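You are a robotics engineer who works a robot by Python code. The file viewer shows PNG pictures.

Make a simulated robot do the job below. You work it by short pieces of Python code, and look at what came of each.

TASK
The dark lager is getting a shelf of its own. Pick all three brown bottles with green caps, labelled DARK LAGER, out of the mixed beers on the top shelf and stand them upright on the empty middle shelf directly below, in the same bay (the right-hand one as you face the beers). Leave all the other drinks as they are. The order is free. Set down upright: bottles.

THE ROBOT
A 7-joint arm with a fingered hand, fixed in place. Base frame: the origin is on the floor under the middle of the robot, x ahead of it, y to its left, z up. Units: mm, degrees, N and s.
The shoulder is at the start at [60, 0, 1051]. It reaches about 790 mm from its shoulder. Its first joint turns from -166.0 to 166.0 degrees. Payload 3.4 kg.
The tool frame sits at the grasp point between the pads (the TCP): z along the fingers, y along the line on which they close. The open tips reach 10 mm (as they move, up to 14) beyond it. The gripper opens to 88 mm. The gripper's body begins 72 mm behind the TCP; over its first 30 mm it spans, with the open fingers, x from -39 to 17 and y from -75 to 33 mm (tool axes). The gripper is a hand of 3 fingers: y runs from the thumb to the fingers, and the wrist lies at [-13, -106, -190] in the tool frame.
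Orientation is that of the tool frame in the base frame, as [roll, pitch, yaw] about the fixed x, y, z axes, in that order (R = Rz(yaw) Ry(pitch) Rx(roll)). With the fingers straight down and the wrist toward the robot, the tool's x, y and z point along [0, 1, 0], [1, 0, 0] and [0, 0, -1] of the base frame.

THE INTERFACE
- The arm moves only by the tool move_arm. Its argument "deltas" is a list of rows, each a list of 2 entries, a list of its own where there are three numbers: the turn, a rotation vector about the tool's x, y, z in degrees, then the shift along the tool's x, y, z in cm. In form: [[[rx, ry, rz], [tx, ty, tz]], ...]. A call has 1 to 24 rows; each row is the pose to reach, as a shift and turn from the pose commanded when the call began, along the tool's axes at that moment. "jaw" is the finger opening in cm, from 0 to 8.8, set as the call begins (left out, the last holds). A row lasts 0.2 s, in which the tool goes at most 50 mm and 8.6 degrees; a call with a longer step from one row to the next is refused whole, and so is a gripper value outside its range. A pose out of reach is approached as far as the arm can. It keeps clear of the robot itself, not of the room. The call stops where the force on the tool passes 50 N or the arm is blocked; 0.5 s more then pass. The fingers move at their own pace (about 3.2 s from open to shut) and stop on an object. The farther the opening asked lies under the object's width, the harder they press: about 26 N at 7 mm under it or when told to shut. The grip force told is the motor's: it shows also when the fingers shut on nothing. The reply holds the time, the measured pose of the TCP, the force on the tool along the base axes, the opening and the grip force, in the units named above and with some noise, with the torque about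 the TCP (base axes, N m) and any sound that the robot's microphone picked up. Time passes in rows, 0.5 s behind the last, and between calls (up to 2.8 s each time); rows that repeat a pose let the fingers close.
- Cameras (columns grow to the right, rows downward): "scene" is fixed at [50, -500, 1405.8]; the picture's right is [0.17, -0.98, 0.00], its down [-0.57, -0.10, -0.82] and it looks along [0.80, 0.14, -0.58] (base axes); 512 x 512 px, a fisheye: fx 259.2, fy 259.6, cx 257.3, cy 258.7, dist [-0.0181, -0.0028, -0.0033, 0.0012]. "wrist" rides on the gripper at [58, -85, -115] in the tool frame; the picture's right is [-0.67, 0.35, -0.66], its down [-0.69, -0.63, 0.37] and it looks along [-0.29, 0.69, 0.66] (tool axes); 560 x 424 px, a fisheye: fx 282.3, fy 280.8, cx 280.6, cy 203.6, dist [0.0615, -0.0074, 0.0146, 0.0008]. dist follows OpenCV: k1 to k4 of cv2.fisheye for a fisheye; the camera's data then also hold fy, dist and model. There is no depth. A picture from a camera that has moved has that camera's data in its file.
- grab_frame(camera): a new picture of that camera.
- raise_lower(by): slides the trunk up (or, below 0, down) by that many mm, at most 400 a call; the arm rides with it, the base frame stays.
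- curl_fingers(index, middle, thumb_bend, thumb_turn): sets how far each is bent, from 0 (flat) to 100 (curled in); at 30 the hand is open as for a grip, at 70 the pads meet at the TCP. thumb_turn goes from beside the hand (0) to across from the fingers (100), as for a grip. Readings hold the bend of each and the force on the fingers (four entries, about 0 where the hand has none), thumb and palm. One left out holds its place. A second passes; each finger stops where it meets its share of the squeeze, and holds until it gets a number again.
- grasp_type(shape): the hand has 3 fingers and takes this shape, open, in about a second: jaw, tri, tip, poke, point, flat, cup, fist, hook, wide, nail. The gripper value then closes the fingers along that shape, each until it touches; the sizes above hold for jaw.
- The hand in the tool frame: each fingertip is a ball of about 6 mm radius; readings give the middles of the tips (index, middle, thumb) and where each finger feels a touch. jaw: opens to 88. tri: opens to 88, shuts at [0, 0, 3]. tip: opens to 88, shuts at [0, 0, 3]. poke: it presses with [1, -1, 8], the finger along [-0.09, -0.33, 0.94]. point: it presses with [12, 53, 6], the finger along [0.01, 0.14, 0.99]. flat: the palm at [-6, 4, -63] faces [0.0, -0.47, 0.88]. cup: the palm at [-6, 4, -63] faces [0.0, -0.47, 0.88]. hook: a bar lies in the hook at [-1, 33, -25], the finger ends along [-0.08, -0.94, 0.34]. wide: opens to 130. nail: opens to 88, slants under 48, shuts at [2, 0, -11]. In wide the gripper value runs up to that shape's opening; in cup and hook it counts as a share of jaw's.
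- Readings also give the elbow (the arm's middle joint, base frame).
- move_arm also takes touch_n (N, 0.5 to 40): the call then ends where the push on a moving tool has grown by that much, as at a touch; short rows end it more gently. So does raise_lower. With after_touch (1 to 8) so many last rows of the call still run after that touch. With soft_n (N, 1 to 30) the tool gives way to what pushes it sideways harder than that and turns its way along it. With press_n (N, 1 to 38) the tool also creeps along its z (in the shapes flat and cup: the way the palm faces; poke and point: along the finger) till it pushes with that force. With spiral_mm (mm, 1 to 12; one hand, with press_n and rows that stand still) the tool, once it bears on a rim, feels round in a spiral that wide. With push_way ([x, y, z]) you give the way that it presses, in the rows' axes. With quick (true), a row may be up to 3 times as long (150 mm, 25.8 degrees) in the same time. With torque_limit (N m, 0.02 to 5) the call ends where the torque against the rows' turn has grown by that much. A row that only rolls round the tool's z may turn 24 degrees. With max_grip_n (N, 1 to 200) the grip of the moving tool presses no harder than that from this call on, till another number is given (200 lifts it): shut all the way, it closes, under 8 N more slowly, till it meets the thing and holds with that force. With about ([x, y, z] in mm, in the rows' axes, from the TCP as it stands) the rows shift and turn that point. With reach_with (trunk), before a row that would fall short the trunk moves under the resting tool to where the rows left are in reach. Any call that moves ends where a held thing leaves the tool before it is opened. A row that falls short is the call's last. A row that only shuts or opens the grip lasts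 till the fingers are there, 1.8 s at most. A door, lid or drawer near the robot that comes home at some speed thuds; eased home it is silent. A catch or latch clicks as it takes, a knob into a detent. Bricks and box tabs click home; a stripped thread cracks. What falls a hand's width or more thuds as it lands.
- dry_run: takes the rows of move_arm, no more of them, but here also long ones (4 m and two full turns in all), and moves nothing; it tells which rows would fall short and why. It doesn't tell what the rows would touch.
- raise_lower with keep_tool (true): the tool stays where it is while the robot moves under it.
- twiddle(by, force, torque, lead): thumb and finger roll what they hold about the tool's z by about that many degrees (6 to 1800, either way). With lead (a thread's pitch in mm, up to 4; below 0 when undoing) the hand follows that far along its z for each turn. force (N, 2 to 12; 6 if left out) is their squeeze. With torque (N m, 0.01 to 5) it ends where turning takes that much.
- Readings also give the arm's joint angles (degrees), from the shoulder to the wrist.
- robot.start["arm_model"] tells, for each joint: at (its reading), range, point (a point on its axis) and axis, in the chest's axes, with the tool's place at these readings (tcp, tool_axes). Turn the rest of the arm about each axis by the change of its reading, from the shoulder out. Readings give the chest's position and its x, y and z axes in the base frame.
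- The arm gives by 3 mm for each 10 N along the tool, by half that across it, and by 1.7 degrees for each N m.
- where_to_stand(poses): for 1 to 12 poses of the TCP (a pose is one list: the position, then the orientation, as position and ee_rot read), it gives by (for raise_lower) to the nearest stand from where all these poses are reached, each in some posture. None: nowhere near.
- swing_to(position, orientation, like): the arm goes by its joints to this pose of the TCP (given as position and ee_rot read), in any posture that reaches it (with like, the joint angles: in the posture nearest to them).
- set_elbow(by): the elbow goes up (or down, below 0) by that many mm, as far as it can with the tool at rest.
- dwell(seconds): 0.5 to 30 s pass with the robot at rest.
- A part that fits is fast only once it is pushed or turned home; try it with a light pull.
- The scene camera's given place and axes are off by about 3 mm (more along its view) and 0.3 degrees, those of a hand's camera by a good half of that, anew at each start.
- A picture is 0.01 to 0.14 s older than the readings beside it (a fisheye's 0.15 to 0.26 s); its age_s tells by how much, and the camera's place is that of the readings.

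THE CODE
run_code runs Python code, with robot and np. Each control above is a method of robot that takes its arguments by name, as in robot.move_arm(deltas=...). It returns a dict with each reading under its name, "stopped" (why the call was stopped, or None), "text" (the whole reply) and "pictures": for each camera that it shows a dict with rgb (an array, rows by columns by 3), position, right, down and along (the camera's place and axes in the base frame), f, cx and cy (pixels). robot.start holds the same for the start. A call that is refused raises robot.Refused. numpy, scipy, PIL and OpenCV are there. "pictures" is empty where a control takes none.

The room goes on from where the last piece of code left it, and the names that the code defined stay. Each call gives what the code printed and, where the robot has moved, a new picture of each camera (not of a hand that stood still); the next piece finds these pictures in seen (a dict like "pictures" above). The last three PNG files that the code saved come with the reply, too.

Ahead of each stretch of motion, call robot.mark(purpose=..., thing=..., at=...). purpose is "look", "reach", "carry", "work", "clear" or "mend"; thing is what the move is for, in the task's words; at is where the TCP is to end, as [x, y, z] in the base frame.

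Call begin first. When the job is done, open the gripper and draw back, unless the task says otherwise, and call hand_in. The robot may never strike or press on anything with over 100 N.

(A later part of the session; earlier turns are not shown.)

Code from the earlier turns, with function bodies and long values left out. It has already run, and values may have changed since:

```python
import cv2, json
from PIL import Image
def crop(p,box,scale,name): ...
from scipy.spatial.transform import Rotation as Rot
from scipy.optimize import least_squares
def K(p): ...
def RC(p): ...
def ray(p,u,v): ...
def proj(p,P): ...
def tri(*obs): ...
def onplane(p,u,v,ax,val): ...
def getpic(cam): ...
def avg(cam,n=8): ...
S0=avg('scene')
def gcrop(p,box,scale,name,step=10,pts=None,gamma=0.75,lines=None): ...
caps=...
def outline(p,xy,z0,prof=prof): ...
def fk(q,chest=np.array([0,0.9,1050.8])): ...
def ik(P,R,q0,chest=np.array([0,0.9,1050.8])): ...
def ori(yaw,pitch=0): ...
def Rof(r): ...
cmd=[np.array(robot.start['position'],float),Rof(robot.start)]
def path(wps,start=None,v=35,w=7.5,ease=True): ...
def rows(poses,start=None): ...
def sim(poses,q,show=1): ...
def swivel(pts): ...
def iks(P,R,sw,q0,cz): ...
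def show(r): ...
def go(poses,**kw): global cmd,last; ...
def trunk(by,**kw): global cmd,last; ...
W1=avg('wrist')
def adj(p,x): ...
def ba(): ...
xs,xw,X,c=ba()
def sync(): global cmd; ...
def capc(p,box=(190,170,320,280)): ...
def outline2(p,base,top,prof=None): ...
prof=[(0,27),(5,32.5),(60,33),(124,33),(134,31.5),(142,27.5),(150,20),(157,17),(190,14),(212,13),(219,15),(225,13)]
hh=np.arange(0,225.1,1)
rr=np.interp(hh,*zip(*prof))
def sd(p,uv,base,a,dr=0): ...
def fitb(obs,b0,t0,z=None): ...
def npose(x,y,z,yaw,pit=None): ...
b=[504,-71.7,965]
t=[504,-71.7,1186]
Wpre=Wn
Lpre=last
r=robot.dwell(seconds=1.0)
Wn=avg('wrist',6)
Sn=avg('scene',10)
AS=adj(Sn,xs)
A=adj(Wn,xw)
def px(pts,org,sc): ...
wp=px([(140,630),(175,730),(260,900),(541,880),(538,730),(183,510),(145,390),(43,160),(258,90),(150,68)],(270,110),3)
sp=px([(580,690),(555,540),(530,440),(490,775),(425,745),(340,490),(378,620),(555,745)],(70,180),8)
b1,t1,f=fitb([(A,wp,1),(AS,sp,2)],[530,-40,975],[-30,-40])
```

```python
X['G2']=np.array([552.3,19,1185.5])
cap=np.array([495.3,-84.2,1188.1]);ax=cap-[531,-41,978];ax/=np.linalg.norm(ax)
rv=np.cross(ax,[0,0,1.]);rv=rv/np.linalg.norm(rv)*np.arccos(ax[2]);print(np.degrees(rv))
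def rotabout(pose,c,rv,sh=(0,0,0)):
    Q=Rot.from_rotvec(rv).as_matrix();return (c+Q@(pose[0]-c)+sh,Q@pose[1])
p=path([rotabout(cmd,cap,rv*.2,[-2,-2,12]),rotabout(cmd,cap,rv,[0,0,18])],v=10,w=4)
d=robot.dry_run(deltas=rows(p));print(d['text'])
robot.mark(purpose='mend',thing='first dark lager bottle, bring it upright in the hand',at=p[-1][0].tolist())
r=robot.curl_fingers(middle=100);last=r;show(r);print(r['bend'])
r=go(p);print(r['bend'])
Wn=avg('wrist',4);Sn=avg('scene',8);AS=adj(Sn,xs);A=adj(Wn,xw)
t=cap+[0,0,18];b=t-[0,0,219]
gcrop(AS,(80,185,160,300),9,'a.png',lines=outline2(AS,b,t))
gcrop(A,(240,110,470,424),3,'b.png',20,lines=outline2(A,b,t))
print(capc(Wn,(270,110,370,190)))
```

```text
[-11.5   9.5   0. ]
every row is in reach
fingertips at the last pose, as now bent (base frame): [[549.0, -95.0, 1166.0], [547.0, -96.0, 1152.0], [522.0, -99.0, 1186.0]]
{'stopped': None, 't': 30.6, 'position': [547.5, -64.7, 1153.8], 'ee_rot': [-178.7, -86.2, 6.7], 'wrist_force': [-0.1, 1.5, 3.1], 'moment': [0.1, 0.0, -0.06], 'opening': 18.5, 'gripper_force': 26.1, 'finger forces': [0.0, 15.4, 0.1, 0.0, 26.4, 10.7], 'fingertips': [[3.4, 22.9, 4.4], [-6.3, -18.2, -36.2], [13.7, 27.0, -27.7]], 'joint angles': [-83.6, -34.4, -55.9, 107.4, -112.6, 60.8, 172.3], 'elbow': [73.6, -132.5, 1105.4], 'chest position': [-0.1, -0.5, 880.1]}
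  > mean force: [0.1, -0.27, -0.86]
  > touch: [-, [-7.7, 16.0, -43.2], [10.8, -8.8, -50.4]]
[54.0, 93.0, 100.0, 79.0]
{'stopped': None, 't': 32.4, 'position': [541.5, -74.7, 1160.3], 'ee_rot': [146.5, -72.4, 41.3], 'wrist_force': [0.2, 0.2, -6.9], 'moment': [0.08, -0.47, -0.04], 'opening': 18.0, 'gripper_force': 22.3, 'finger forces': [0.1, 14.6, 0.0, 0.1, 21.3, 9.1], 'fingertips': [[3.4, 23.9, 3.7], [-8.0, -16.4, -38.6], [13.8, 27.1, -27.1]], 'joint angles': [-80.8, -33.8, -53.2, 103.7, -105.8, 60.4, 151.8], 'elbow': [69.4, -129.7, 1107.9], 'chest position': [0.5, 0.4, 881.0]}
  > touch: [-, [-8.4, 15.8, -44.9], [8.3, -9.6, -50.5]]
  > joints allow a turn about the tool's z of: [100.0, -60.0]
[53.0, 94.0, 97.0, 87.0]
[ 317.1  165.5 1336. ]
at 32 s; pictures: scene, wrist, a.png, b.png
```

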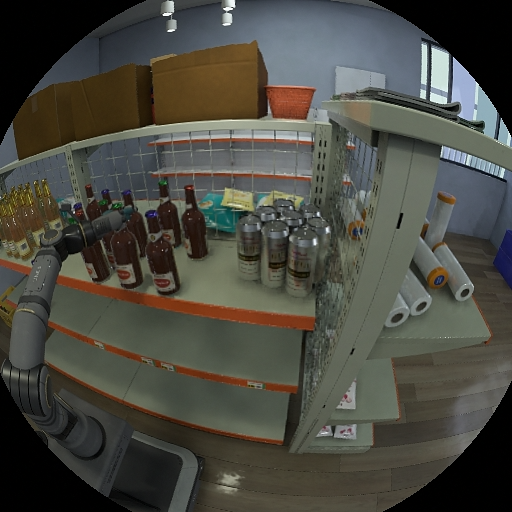

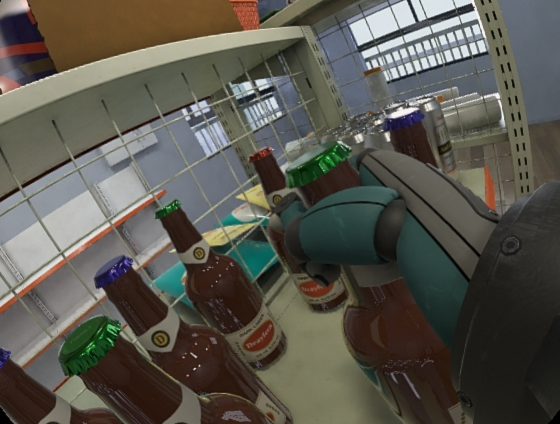

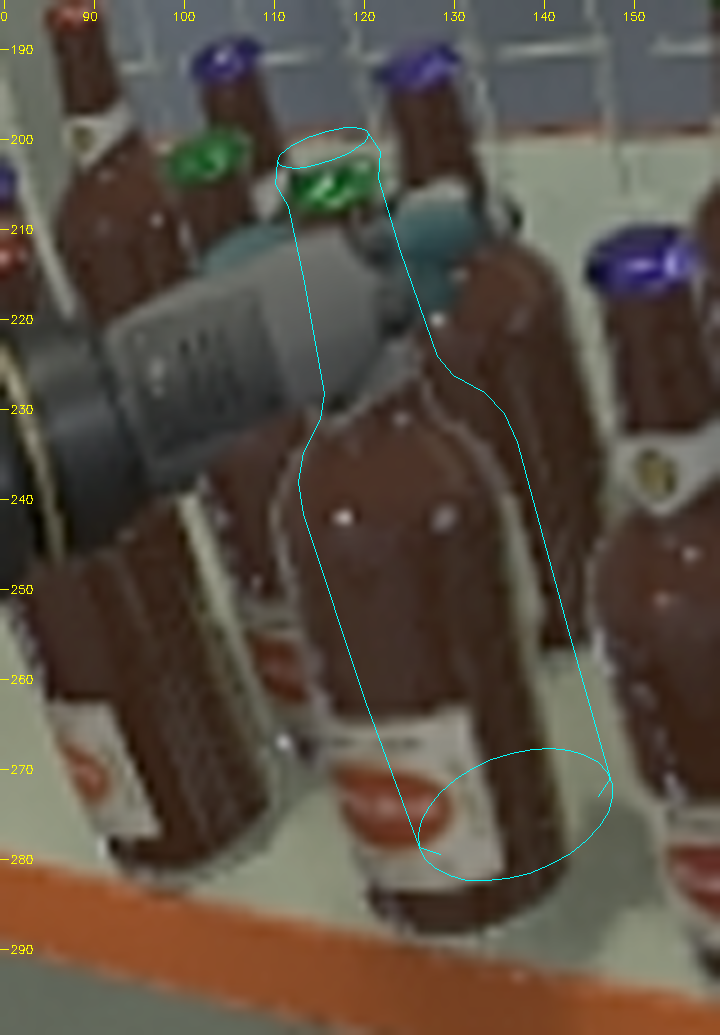

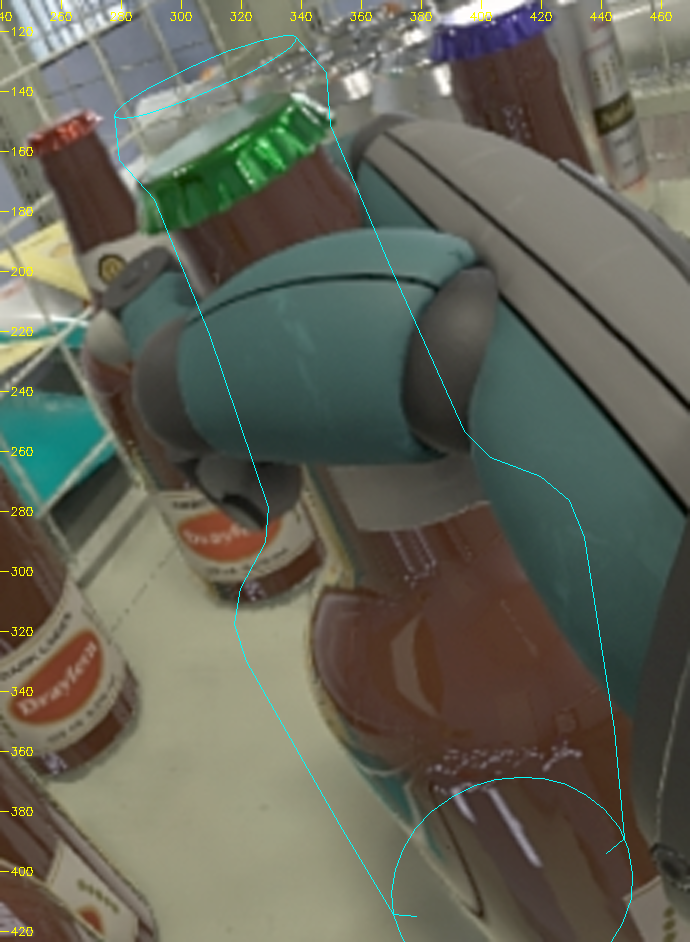

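```python
Wa=Wn
r=robot.dwell(seconds=3.0);last=r;show(r);print(r['bend'])
Wn=avg('wrist',6);Sn=avg('scene',10);AS=adj(Sn,xs);A=adj(Wn,xw)
print(capc(Wa,(270,110,370,200)),capc(Wn,(270,110,370,200)))
def flat(p,base,top,sc=3):
    base=np.array(base,float);a=np.array(top)-base;a/=np.linalg.norm(a)
    n=np.cross(base-p['position'],a);n/=np.linalg.norm(n)
    h,u=np.meshgrid(np.arange(240,-50,-1/sc),np.arange(-50,50,1/sc),indexing='ij')
    uv=proj(p,base+h[...,None]*a+u[...,None]*n).astype(np.float32)
    im=cv2.remap((255*(p['rgb']/255.)**.7).astype(np.uint8),uv[...,0],uv[...,1],cv2.INTER_CUBIC)
    for s in(1,-1):
        for hh_,r_ in zip(hh[::4],rr[::4]): cv2.circle(im,(int((50+s*r_)*sc),int((240-hh_)*sc)),1,(0,255,255),-1)
    for k in range(0,240,20): cv2.putText(im,str(k),(0,int((240-k)*sc)+4),0,.4,(255,255,0),1)
    return im
up=lambda v:([v[0],v[1],969],[v[0],v[1],1200])
Image.fromarray(np.hstack([flat(adj(W1,xw),*up([487,-72.3])),flat(adj(W1,xw),*up(X['R_right'])),flat(A,*up(X['G3'])),flat(adj(S0,xs),*up(X['B_front']))])).save('a.png')
gcrop(AS,(80,185,160,300),9,'b.png')
gcrop(A,(240,110,470,424),3,'c.png',20)
```

```text
{'stopped': None, 't': 35.4, 'position': [541.1, -74.6, 1159.7], 'ee_rot': [146.7, -72.2, 41.1], 'wrist_force': [0.3, 0.2, -6.6], 'moment': [0.03, -0.48, -0.01], 'opening': 18.0, 'gripper_force': 22.4, 'finger forces': [0.0, 14.7, 0.0, 0.0, 21.3, 9.2], 'fingertips': [[3.4, 23.9, 3.7], [-8.0, -16.4, -38.6], [13.8, 27.1, -27.1]], 'joint angles': [-80.8, -33.8, -53.1, 103.6, -105.4, 60.6, 151.2], 'elbow': [69.4, -129.7, 1107.9], 'chest position': [0.5, 0.4, 881.0]}
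  > mean force: [-0.09, 0.01, -7.04]
  > touch: [-, [-8.6, 15.5, -44.7], [8.2, -10.1, -50.0]]
[53.0, 94.0, 97.0, 87.0]
[ 317.4  165.2 1319.5] [ 317.8  164.7 1336.5]
at 35 s; pictures: scene, wrist, a.png, b.png, c.png
```

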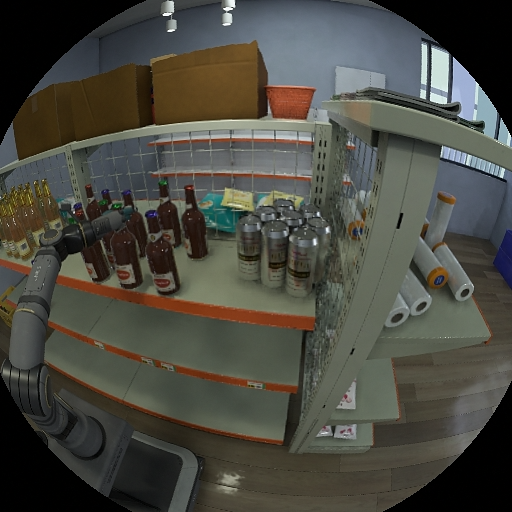

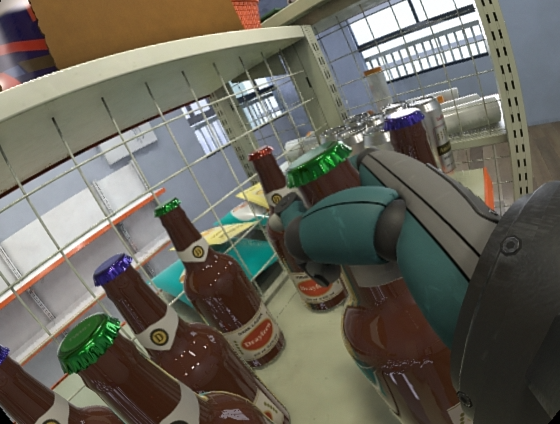

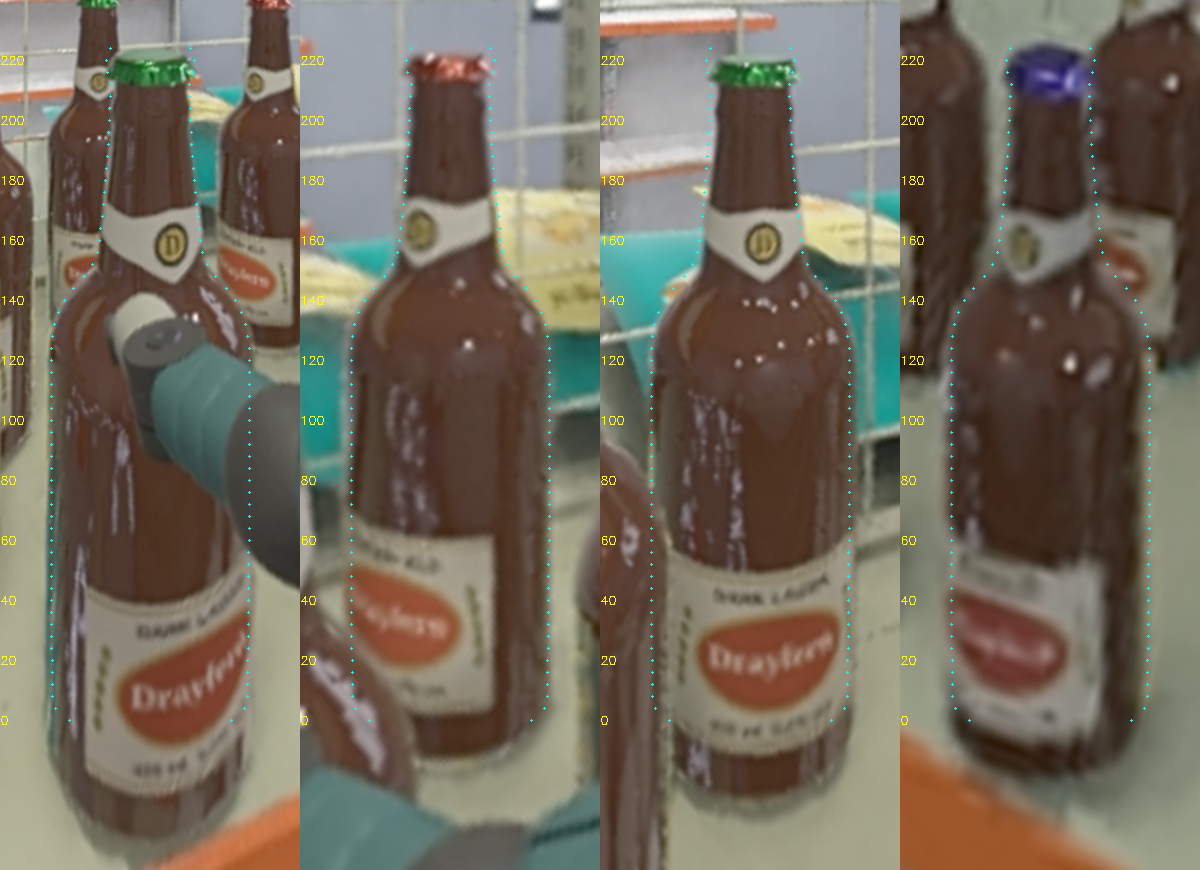

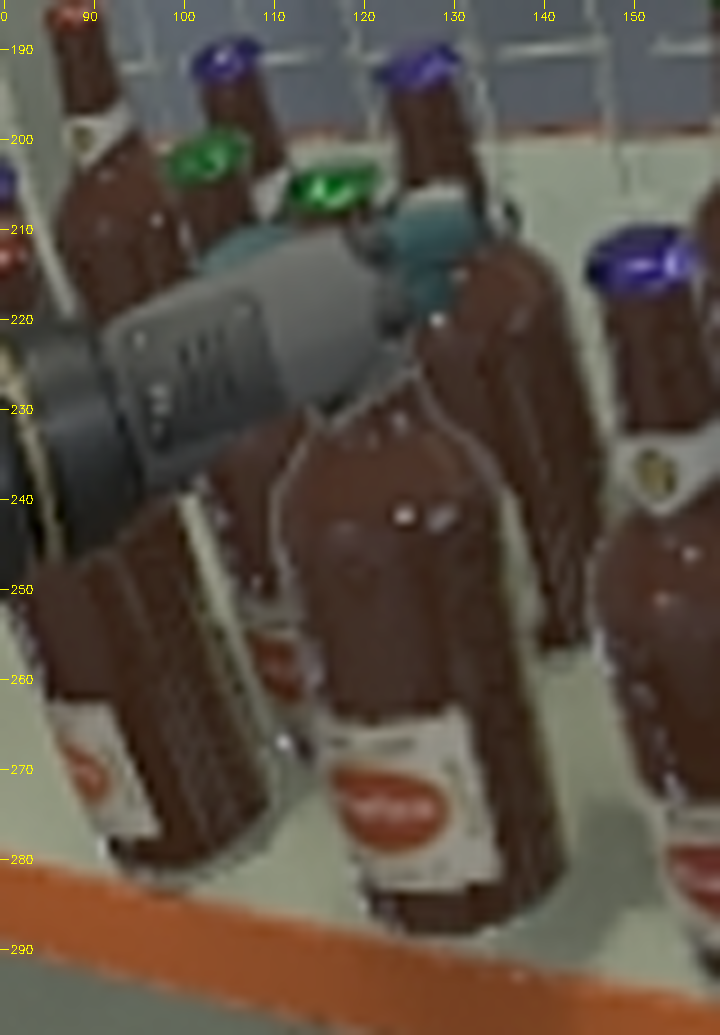

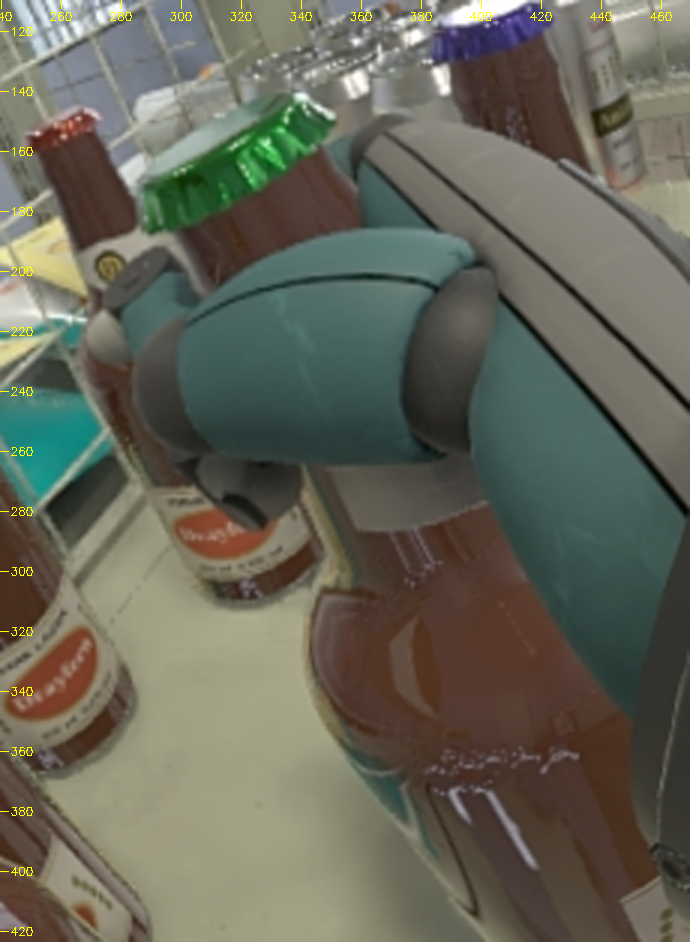

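```python
ZT=968
prof=[(0,28),(2,31.5),(7,33.5),(60,33.5),(121,33.5),(131,31.5),(139,27),(148,19.5),(155,16.5),(185,13.8),(194,12.8),(204,12.8),(213,12),(215,14.7),(219.5,13.5),(221,12)]
hh=np.arange(0,221.1,1);rr=np.interp(hh,*zip(*prof))
def fitb(obs,b0,t0,cap=None,z=None):
    def un(x):
        a=np.array([x[3],x[4],220.]);return x[:3],a/np.linalg.norm(a)
    def e(x):
        b,a=un(x);r=[sd(p,uv,b,a)/w for p,uvs,w in obs for uv in uvs]
        if z is not None:r.append((b[2]-z)/1.5)
        if cap is not None:r+=list((b+217.5*a-cap)/.7)
        return r
    s=least_squares(e,np.r_[b0,t0],loss='soft_l1');b,a=un(s.x);return b,b+217.5*a,s.fun
cap,res=tri((AS,116.2,204.7),(A,318.7,163));print(cap,res)
wp=px([(303,640),(330,730),(380,800),(465,920),(334,550),(310,475),(143,228),(336,117),(315,590)],(240,110),3)
sp=px([(566,870),(545,720),(515,560),(450,935),(368,900),(270,520),(305,680),(530,912),(470,435)],(80,185),9)
b1,t1,f=fitb([(A,wp,1),(AS,sp,2)],[480,-80,978],[20,0],cap);print(b1,t1,f)
Image.fromarray(np.hstack([flat(A,b1,t1),flat(AS,b1,t1)])).save('a.png')
Rm=Rof(last);print('in tool',Rm.T@(b1-last['position']),Rm.T@(t1-last['position']))
print('com from moment',last['position'][0]-.475/7.04*1000,last['position'][1]-.055/7.04*1000)
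```

```text
[ 495.7  -83.  1200.7] [array([-0. ,  0.5]), array([-2. , -2.1])]
[463.8 -85.5 986.1] [ 495.6  -83.1 1201.3] [ 0.7 -0.4 -0.5  0.  -1.3 -1.8  1.  -0.2 -0.4 -0.7  0.1  0.4 -2.6 -0.6  0.8  0.2 -1.7  0.6 -0.2 -0.1  0.9]
in tool [-185.3  -30.6  -31.1] [ 27.4   8.1 -55.2]
com from moment 473.62840909090914 -82.4125
at 35 s; pictures: a.png
```

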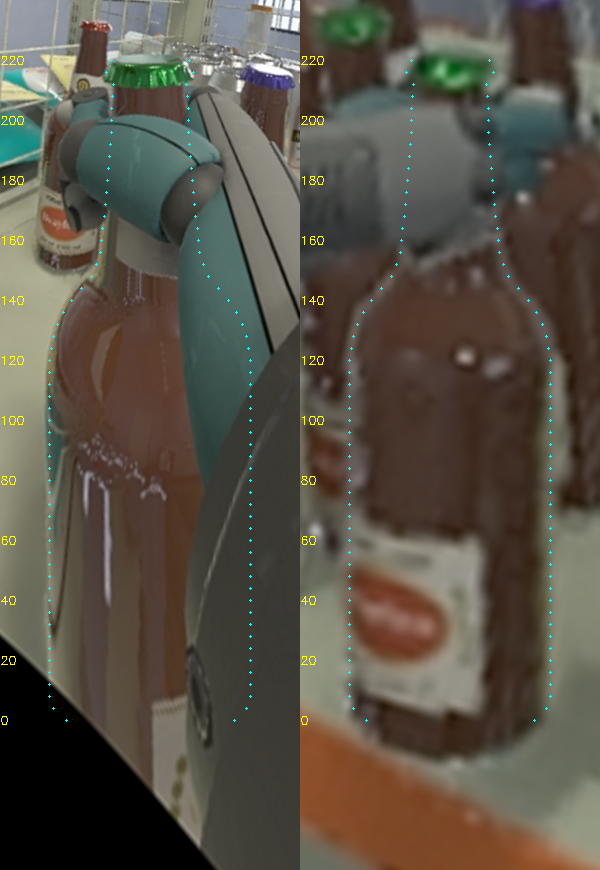

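```python
HB=Rm.T@(b1-last['position']);HA=Rm.T@(t1-b1);HA/=np.linalg.norm(HA)
def hpose(x,y,z,yaw):
    zc=np.array([0,0,1.])-HA*HA[2];zc/=np.linalg.norm(zc)
    F=np.array([HA,np.cross(zc,HA),zc]).T
    R=ori(yaw,0)@F.T
    return (np.array([x,y,z],float)-R@HB,R)
ZM=619
fin=hpose(540,-230,ZM,0)
robot.mark(purpose='carry',thing='first dark lager bottle to the middle shelf',at=fin[0].tolist())
p=path([hpose(450,-88,994,7),hpose(358,-150,992,4)],v=25,w=4)
d=robot.dry_run(deltas=rows(p+[hpose(540,-230,ZM+348+20,0),hpose(540,-230,ZM+348-5,0)]));print(d['text'])
r=go(p)
tipsw=np.array(r['fingertips'])@Rof(r).T+r['position'];print(tipsw,capc(getpic('wrist'),(270,110,370,200)))
if not r['stopped'] and tipsw[:,0].max()<425 and r['wrist_force'][2]<-5:
    trunk(-348)
```

```text
every row is in reach
fingertips at the last pose, as now bent (base frame): [[597.0, -250.0, 1151.0], [552.0, -213.0, 1139.0], [566.0, -252.0, 1165.0]]
{'stopped': None, 't': 38.4, 'position': [409.5, -144.2, 1176.7], 'ee_rot': [122.9, -78.1, 61.9], 'wrist_force': [-0.2, 0.6, -7.2], 'moment': [0.04, -0.42, -0.04], 'opening': 18.0, 'gripper_force': 20.6, 'finger forces': [0.0, 12.5, 0.0, 0.0, 20.2, 8.6], 'fingertips': [[3.4, 23.9, 3.7], [-7.0, -16.9, -39.6], [13.8, 27.1, -27.1]], 'joint angles': [-59.9, -61.6, -30.9, 124.5, -110.4, 66.5, 145.9], 'elbow': [-33.4, -197.8, 1029.6], 'chest position': [0.1, 0.2, 880.7]}
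  > touch: [-, [-8.5, 16.4, -44.8], [8.2, -10.4, -49.9]]
  > joints allow a turn about the tool's z of: [150.0, -310.0]
[[ 415.7 -166.7 1183.8]
 [ 368.  -131.8 1171.4]
 [ 386.5 -170.3 1197.9]] [ 316.1  165.5 1207. ]
{'stopped': None, 't': 43.1, 'position': [410.5, -143.5, 828.7], 'ee_rot': [122.9, -78.1, 61.9], 'wrist_force': [0.1, -0.7, -6.9], 'moment': [0.03, -0.44, 0.0], 'opening': 18.0, 'gripper_force': 20.3, 'finger forces': [0.1, 12.3, 0.0, 0.0, 20.1, 8.7], 'fingertips': [[3.4, 23.9, 3.7], [-7.0, -16.9, -39.6], [13.8, 27.1, -27.1]], 'joint angles': [-60.6, -62.0, -31.2, 124.6, -111.0, 66.9, 145.7], 'elbow': [-31.2, -196.9, 683.2], 'chest position': [-0.7, -0.4, 533.8]}
  > touch: [-, [-8.0, 15.7, -44.5], [8.2, -9.9, -50.5]]
at 43 s; pictures: scene, wrist
```

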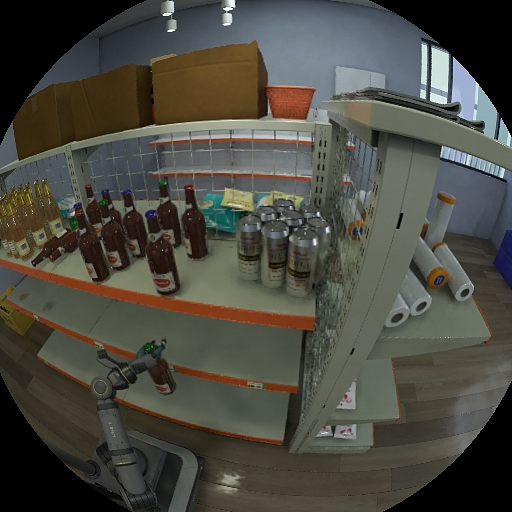

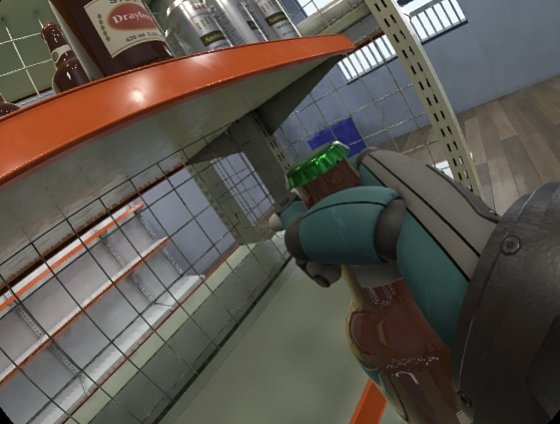

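```python
Wn=avg('wrist',4);Sn=avg('scene',10);AS=adj(Sn,xs);A=adj(Wn,xw);Sfree=Sn
Rm=Rof(last);b=Rm@HB+last['position'];t=b+Rm@HA*217.5;print(b,t)
ys=np.linspace(-562,300,60);ln=lambda p,x,z:proj(p,np.stack([0*ys+x,ys,0*ys+z],1))
gcrop(A,(0,0,560,424),2,'a.png',40,lines=[ln(A,443,937),ln(A,452,969),ln(A,455,620),ln(A,765,619)])
Image.fromarray(np.hstack([flat(A,b,t),flat(AS,b,t)])).save('b.png')
gcrop(AS,(60,170,220,305),6,'c.png',lines=sum([outline(AS,X[k],ZT,prof) for k in caps if k!='G1'],[]))
```

```text
[ 358.8 -149.5  645.6] [ 359.2 -150.5  863.1]
at 43 s; pictures: a.png, b.png, c.png
```

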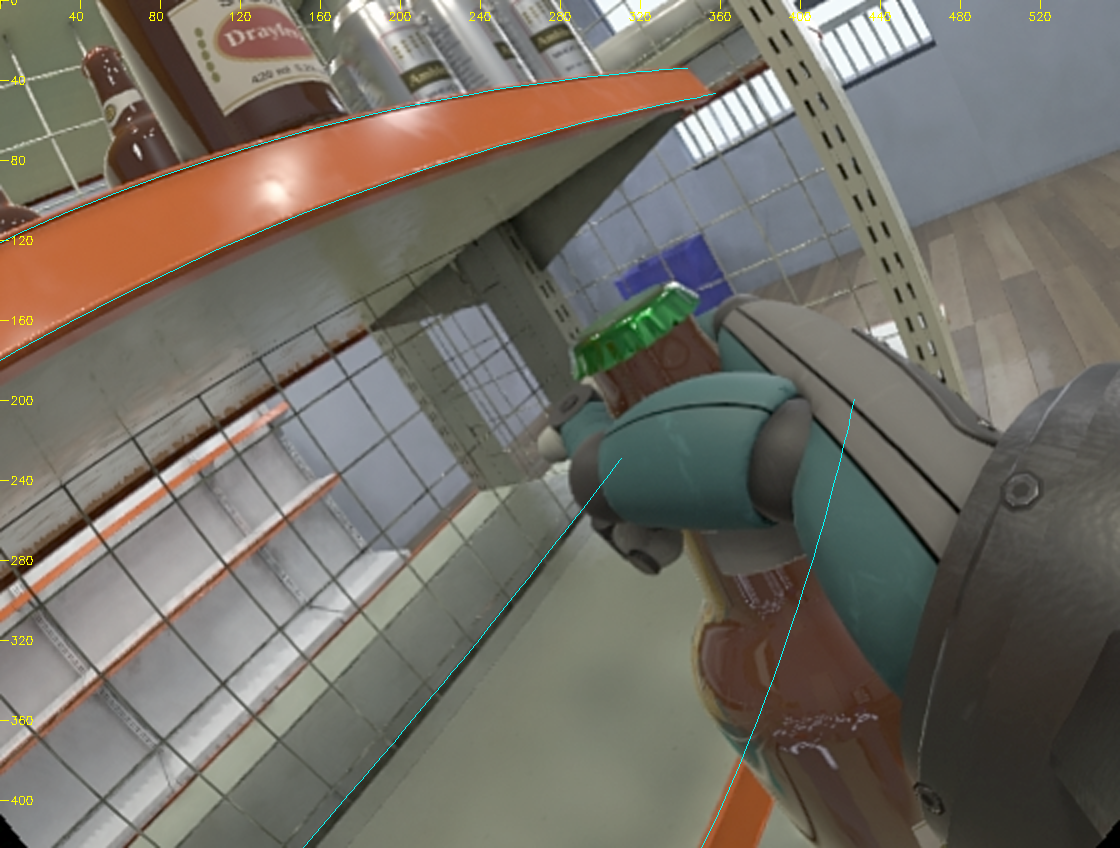

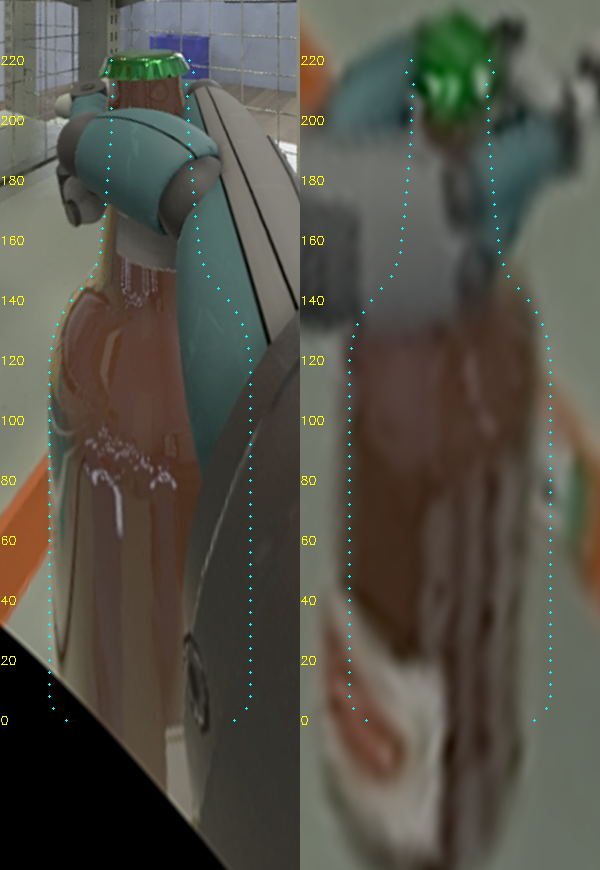

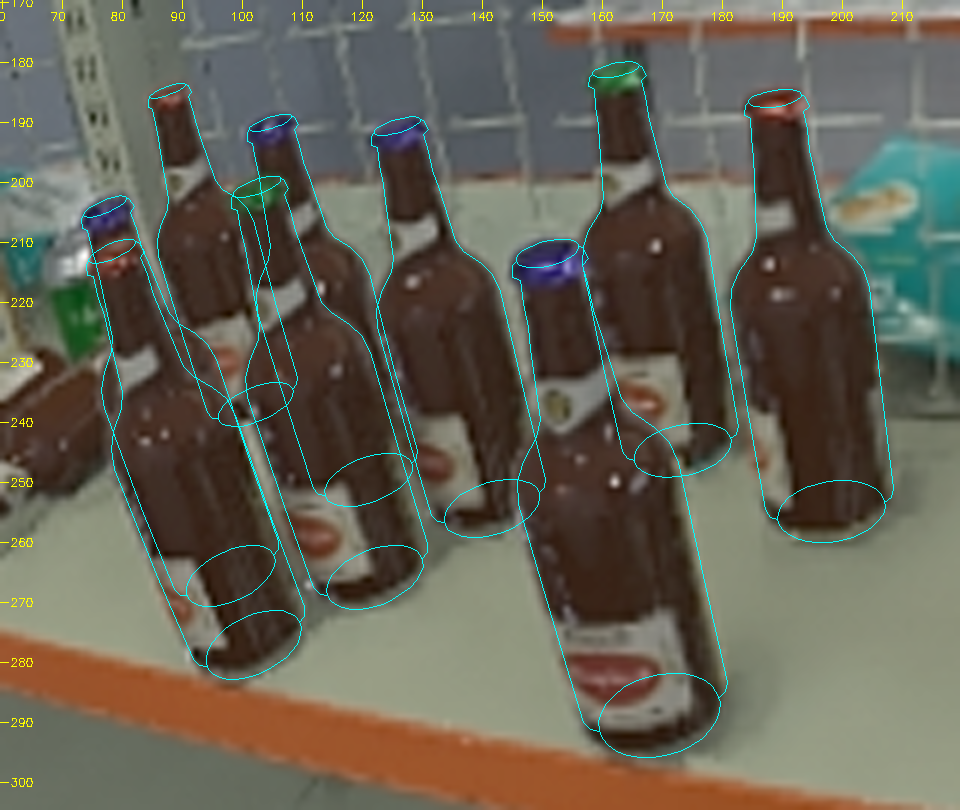

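```python
def unflat(p,base,top,pts,off=0,sc=3):
    base=np.array(base,float);a=np.array(top)-base;a/=np.linalg.norm(a)
    n=np.cross(base-p['position'],a);n/=np.linalg.norm(n)
    return [tuple(proj(p,base+(240-y/sc)*a+((x-off)/sc-50)*n)) for x,y in pts]
wp=unflat(A,b,t,[(55,400),(54,500),(54,630),(104,72),(191,72),(102,240)])
sp=unflat(AS,b,t,[(340,400),(333,520),(322,700),(543,400),(536,520),(527,720),(415,65),(495,65)],300)
cap=t.copy()
b2,t2,f=fitb([(A,wp,1),(AS,sp,2)],b,[0,0],cap);print(b2,t2,f)
Image.fromarray(np.hstack([flat(A,b2,t2),flat(AS,b2,t2)])).save('b.png')
gcrop(AS,(130,330,190,405),12,'a.png',lines=outline2(AS,b2,t2))
```

```text
[ 349.4 -147.6  645.8] [ 359.9 -150.6  863. ] [-1.2 -0.3  0.5  0.5 -0.2  1.1 -0.4 -0.1  0.5  0.5  0.1 -0.2 -1.1  0.1  1.1 -0.  -0.1]
at 43 s; pictures: b.png, a.png
```

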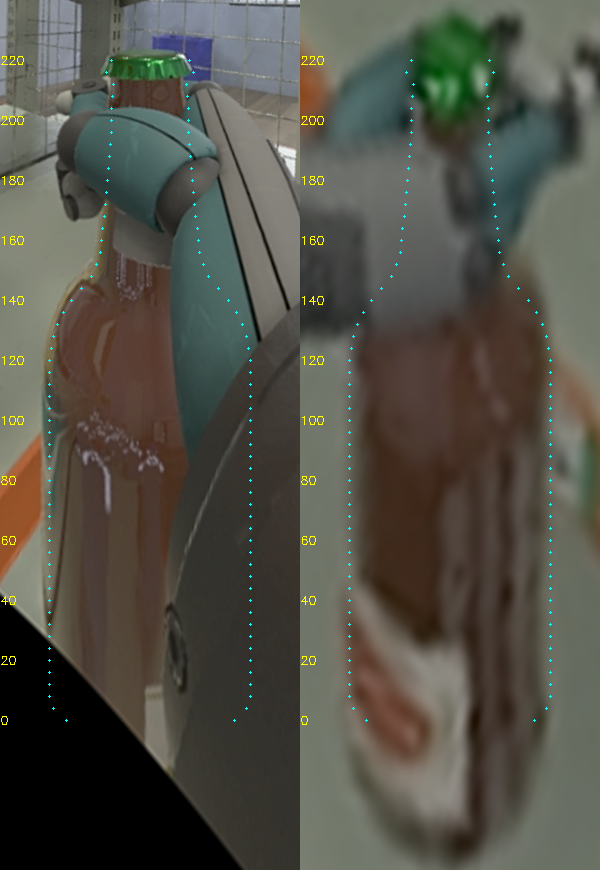

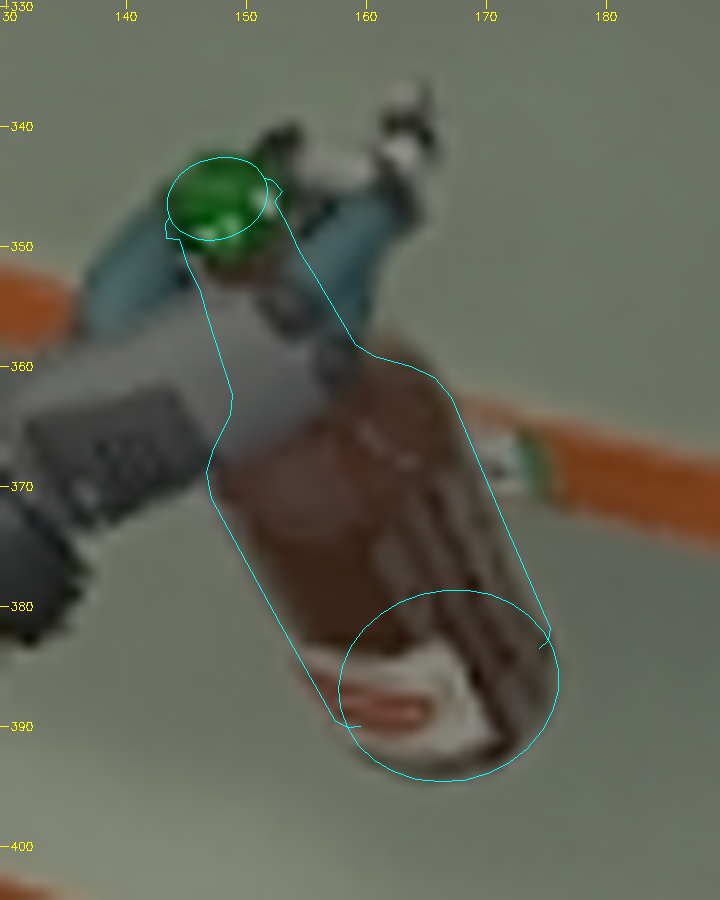

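```python
HB=Rm.T@(b2-last['position']);HA=Rm.T@(t2-b2);HA/=np.linalg.norm(HA)
sync()
fin=hpose(535,-230,ZM,0)
robot.mark(purpose='carry',thing='first dark lager bottle to the middle shelf',at=fin[0].tolist())
p=path([hpose(480,-208,643,1),hpose(535,-230,ZM+11,0)],v=28,w=4)
r=go(p)
if not r['stopped']:
    r=go(path([hpose(535,-230,ZM-9,0)],v=3,ease=False),touch_n=4)
Wn=avg('wrist',4);Sn=avg('scene',10);AS=adj(Sn,xs);A=adj(Wn,xw)
Rm=Rof(last);b=Rm@HB+last['position'];t=b+Rm@HA*217.5;print(b,t)
gcrop(AS,(150,290,240,380),9,'a.png',lines=outline2(AS,b,t))
```

```text
{'stopped': None, 't': 46.2, 'position': [587.0, -229.7, 813.7], 'ee_rot': [108.8, -78.4, 71.4], 'wrist_force': [1.4, 0.5, -7.1], 'moment': [-0.01, -0.4, 0.01], 'opening': 18.0, 'gripper_force': 20.0, 'finger forces': [0.0, 11.5, 0.0, 0.1, 19.8, 8.4], 'fingertips': [[3.4, 23.9, 3.7], [-7.6, -16.9, -40.6], [13.8, 27.1, -27.1]], 'joint angles': [-91.9, -47.2, -73.6, 92.8, -132.4, 51.7, 159.1], 'elbow': [99.9, -181.6, 718.5], 'chest position': [-0.3, -0.5, 533.4]}
  > touch: [-, [-7.7, 15.9, -45.1], [7.7, -10.5, -49.8]]
  > joints allow a turn about the tool's z of: [100.0, -30.0]
{'stopped': "stopped in row 5: the force on the tool changed by as much as was asked; the commanded pose now lies on the row's line, as far along as the tool got", 't': 47.7, 'position': [586.0, -227.4, 807.7], 'ee_rot': [109.6, -78.3, 70.6], 'wrist_force': [-0.9, -0.5, -4.9], 'moment': [0.01, -0.29, -0.01], 'opening': 18.0, 'gripper_force': 19.6, 'finger forces': [0.0, 11.4, 0.0, 0.1, 20.0, 9.0], 'fingertips': [[3.4, 23.9, 3.7], [-7.6, -16.9, -40.6], [13.8, 27.1, -27.1]], 'joint angles': [-91.3, -47.4, -73.6, 94.3, -133.0, 52.1, 160.0], 'elbow': [98.1, -185.9, 717.5], 'chest position': [-0.4, -0.4, 533.4]}
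  > touch: [-, [-8.0, 16.0, -44.5], [8.5, -9.9, -49.3]]
  > joints allow a turn about the tool's z of: [110.0, -20.0]
  > stopped in row 5: the force on the tool changed by as much as was asked; the commanded pose now lies on the row's line, as far along as the tool got
[ 532.9 -230.1  622.3] [ 533.6 -230.   839.8]
at 48 s; pictures: scene, wrist, a.png
```

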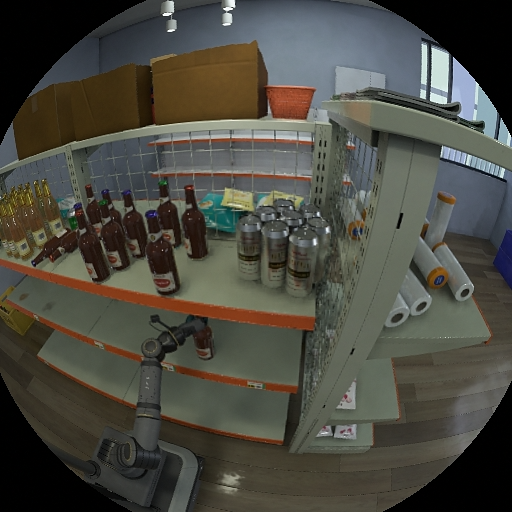

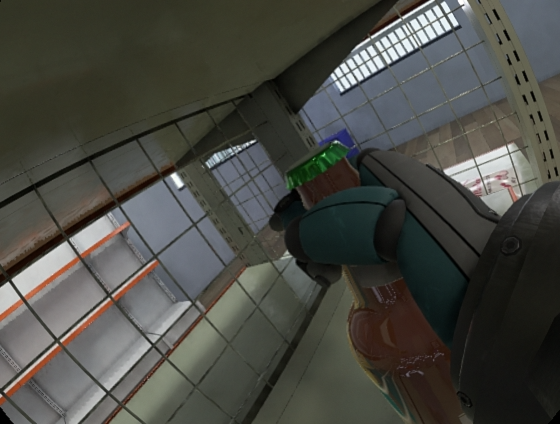

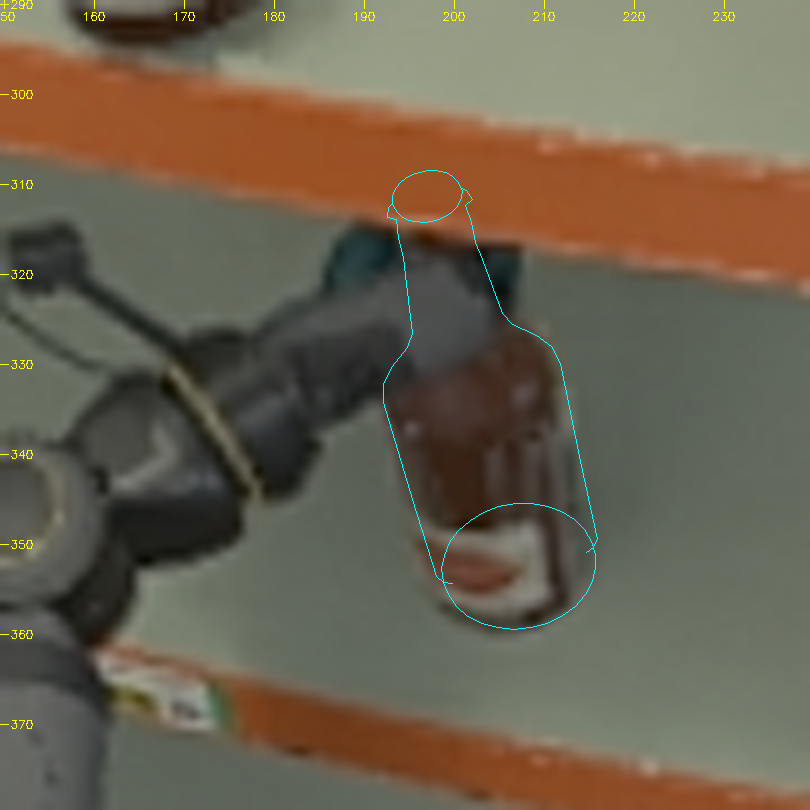

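```python
P1=b.copy()
robot.mark(purpose='clear',thing='first dark lager bottle',at=[405,-215,812])
r=robot.curl_fingers(thumb_bend=40,thumb_turn=100);last=r;show(r);print(r['bend'])
r=go([tuple(cmd)],jaw=5.5);print(r['bend'])
Wn=avg('wrist',4);Sn=avg('scene',6);AS=adj(Sn,xs);A=adj(Wn,xw)
gcrop(AS,(150,290,240,380),9,'a.png',lines=outline2(AS,b,t))
```

```text
{'stopped': None, 't': 49.0, 'position': [586.6, -227.9, 809.1], 'ee_rot': [109.8, -78.4, 70.4], 'wrist_force': [0.6, 0.6, -3.8], 'moment': [0.06, -0.28, 0.02], 'opening': 42.8, 'gripper_force': 10.0, 'finger forces': [0.1, 13.5, 0.0, 0.0, 0.0, 6.9], 'fingertips': [[5.6, 20.5, 4.8], [-8.3, -17.0, -43.9], [-4.4, -35.8, 2.7]], 'joint angles': [-91.4, -47.4, -73.5, 94.2, -132.7, 52.2, 159.9], 'elbow': [98.1, -185.9, 717.5], 'chest position': [-0.5, -0.4, 533.4]}
  > mean force: [0.08, 0.19, -2.69]
  > touch: [-, [-8.5, -13.0, -42.4], -]
[56.0, 97.0, 45.0, 100.0]
{'stopped': None, 't': 50.9, 'position': [587.0, -227.8, 809.3], 'ee_rot': [109.8, -78.4, 70.4], 'wrist_force': [-1.7, -0.7, 1.6], 'moment': [0.0, 0.04, 0.01], 'opening': 56.9, 'gripper_force': 0.0, 'finger forces': [0.0, 0.1, 0.0, 0.0, 0.0, 0.9], 'fingertips': [[5.7, 33.5, 4.2], [-9.0, 32.6, 3.3], [-0.2, -34.2, 3.2]], 'joint angles': [-91.6, -47.4, -73.6, 94.0, -132.8, 52.2, 159.9], 'elbow': [98.0, -187.0, 714.4], 'chest position': [-0.7, -0.4, 533.5]}
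  > mean force: [-0.89, -0.14, -0.28]
  > joints allow a turn about the tool's z of: [110.0, -20.0]
[45.0, 45.0, 44.0, 99.0]
at 51 s; pictures: scene, wrist, a.png
```

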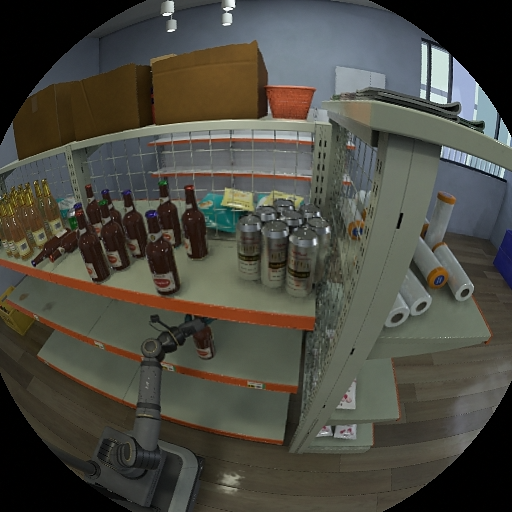

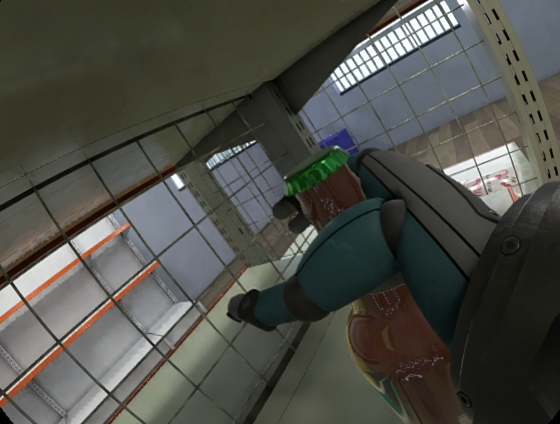

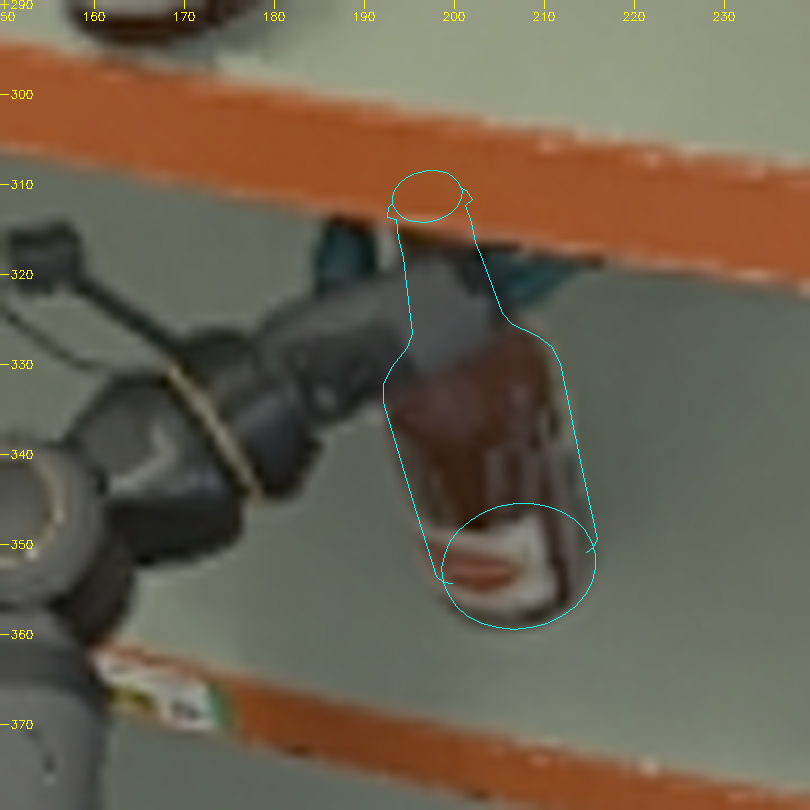

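```python
def handsph(op):
    h=op/2+6;S=[]
    def cap_(a,b,r0,r1,n=6):
        for s in np.linspace(0,1,n):S.append(np.r_[np.array(a)*(1-s)+np.array(b)*s,r0*(1-s)+r1*s])
    for x0,x1 in((9,5),(-13,-9)):
        pip=(x0,min(24+.6*h,53),-18);cap_((x0,24,-53),pip,9,8);cap_(pip,(x1,h,3),8,6)
    mcp=(2,-12-.68*h,-35);cap_((5,-30,-80),mcp,14,11);cap_(mcp,(0,-h,3),10,6)
    for x in(8,-12):cap_((x,18,-66),(x,-32,-95),12,12)
    w=np.array([-13,-106,-190.]);a=np.array([0,.6,.8])
    cap_(w+a*105,w+a*85,30,38);cap_(w+a*80,w,40,48)
    cap_((20,-62,-115),(60,-87,-120),6,6);S.append([62,-92,-122,20])
    return np.array(S)
def clear(poses,op,obs,held=None):
    out={}
    S=handsph(op)
    for i,(P,R) in enumerate(poses):
        C=S[:,:3]@R.T+P
        for k,(x,y,z0) in obs.items():
            rho=np.hypot(C[:,0]-x,C[:,1]-y)
            d=(np.hypot(np.maximum(rho[:,None]-rr,0),C[:,2:3]-z0-hh).min(1)-S[:,3])
            j=d.argmin();dm=d[j];w=S[j,:3].round().tolist()
            if held is not None:
                bb=R@held+P;db=np.hypot(bb[0]-x,bb[1]-y)-67
                if db<dm:dm=db;w='bottle'
            if k not in out or dm<out[k][0]:out[k]=(round(float(dm),1),i,w)
    return {k:v for k,v in out.items() if v[0]<40}
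OBST={k:(X[k][0],X[k][1],ZT) for k in caps if k!='G1'};OBST['P1']=(530,-230,620)
Ap=adj(Wpre,xw);cw,_=tri((adj(S0,xs),115.2,209.8),(Ap,309,164));print('wrap cap',cw,Rof(Lpre).T@(cw-Lpre['position']))
HA=np.array([.995,.07,-.07]);HA/=np.linalg.norm(HA);NK=np.array([0,1.,-50]);HB=NK-HA*187
u=lambda a:np.array([np.cos(np.radians(a)),np.sin(np.radians(a))])
g2=X['G2'][:2];Y2=62
out=hpose(352,-135,ZT-348,35)
p0=path([(cmd[0]+[-12,0,1],cmd[1]),(cmd[0]+[-90,0,2],cmd[1]),out],v=30)
print(clear(p0,55,OBST),out[0])
st=(out[0]+[0,0,348],out[1])
pre2=hpose(*(g2-88*u(Y2)),ZT,Y2)
p1=path([pre2],st,v=30);p2=path([hpose(*g2,ZT,Y2)],pre2,v=5)
print(clear(p1,55,OBST));print(clear(p2,55,OBST))
print(robot.dry_run(deltas=rows(p0[::2]+[(P-[0,0,348],R) for P,R in p1+p2[3::4]+p2[-1:]]))['text'])
q=np.array(last['joint angles'])
for P,R in [st]+p1[1::2]+p2[3::5]:
    q,c,pts=iks(P,R,55,q,881);print(q.round(),pts[3].round())
print(swivel(fk(last['joint angles'])[2]))
```

```text
wrap cap [ 497.3  -74.3 1187.1] [ 32.3   0.4 -54.5]
{'P1': (-1.0, 0, [9.0, 24.0, -53.0])} [ 392.3 -105.6  803.4]
{'B_b2': (38.0, 7, [-9.0, 34.0, 3.0]), 'R_front': (37.0, 7, [0.0, -34.0, 3.0]), 'G2': (27.8, 7, [5.0, 34.0, 3.0])}
{'B_b1': (24.1, 19, [-9.0, 34.0, 3.0]), 'B_b2': (11.9, 12, [-13.0, 44.0, -18.0]), 'B_left': (15.6, 19, [0.0, -34.0, 3.0]), 'R_front': (15.8, 16, [2.0, -35.0, -35.0]), 'G2': (-2.7, 19, [8.0, 8.0, -72.0])}
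every row is in reach
fingertips at the last pose, as now bent (base frame): [[606.0, 52.0, 811.0], [606.0, 49.0, 797.0], [547.0, 81.0, 801.0]]
[-21. -56. -33. 128. -16.  13.  73.] [-119.  -90. 1050.]
[-31. -54. -37. 125. -17.  12.  72.] [ -94. -117. 1058.]
[-47. -49. -46. 118.  -7.  11.  58.] [ -45. -150. 1069.]
[-64. -45. -58. 109.  12.  13.  36.] [  12. -168. 1077.]
[-76. -44. -66. 102.  20.  16.  26.] [  49. -173. 1079.]
[-79. -44. -66. 102.  14.  14.  31.] [  58. -173. 1079.]
[-84. -44. -67. 101.   1.  11.  44.] [  74. -173. 1079.]
[-89. -44. -68. 100. -19.   9.  63.] [  90. -171. 1079.]
[-95. -43. -70.  98. -41.   8.  85.] [ 107. -167. 1079.]
60.28595294296901
at 51 s; pictures: scene, wrist
```

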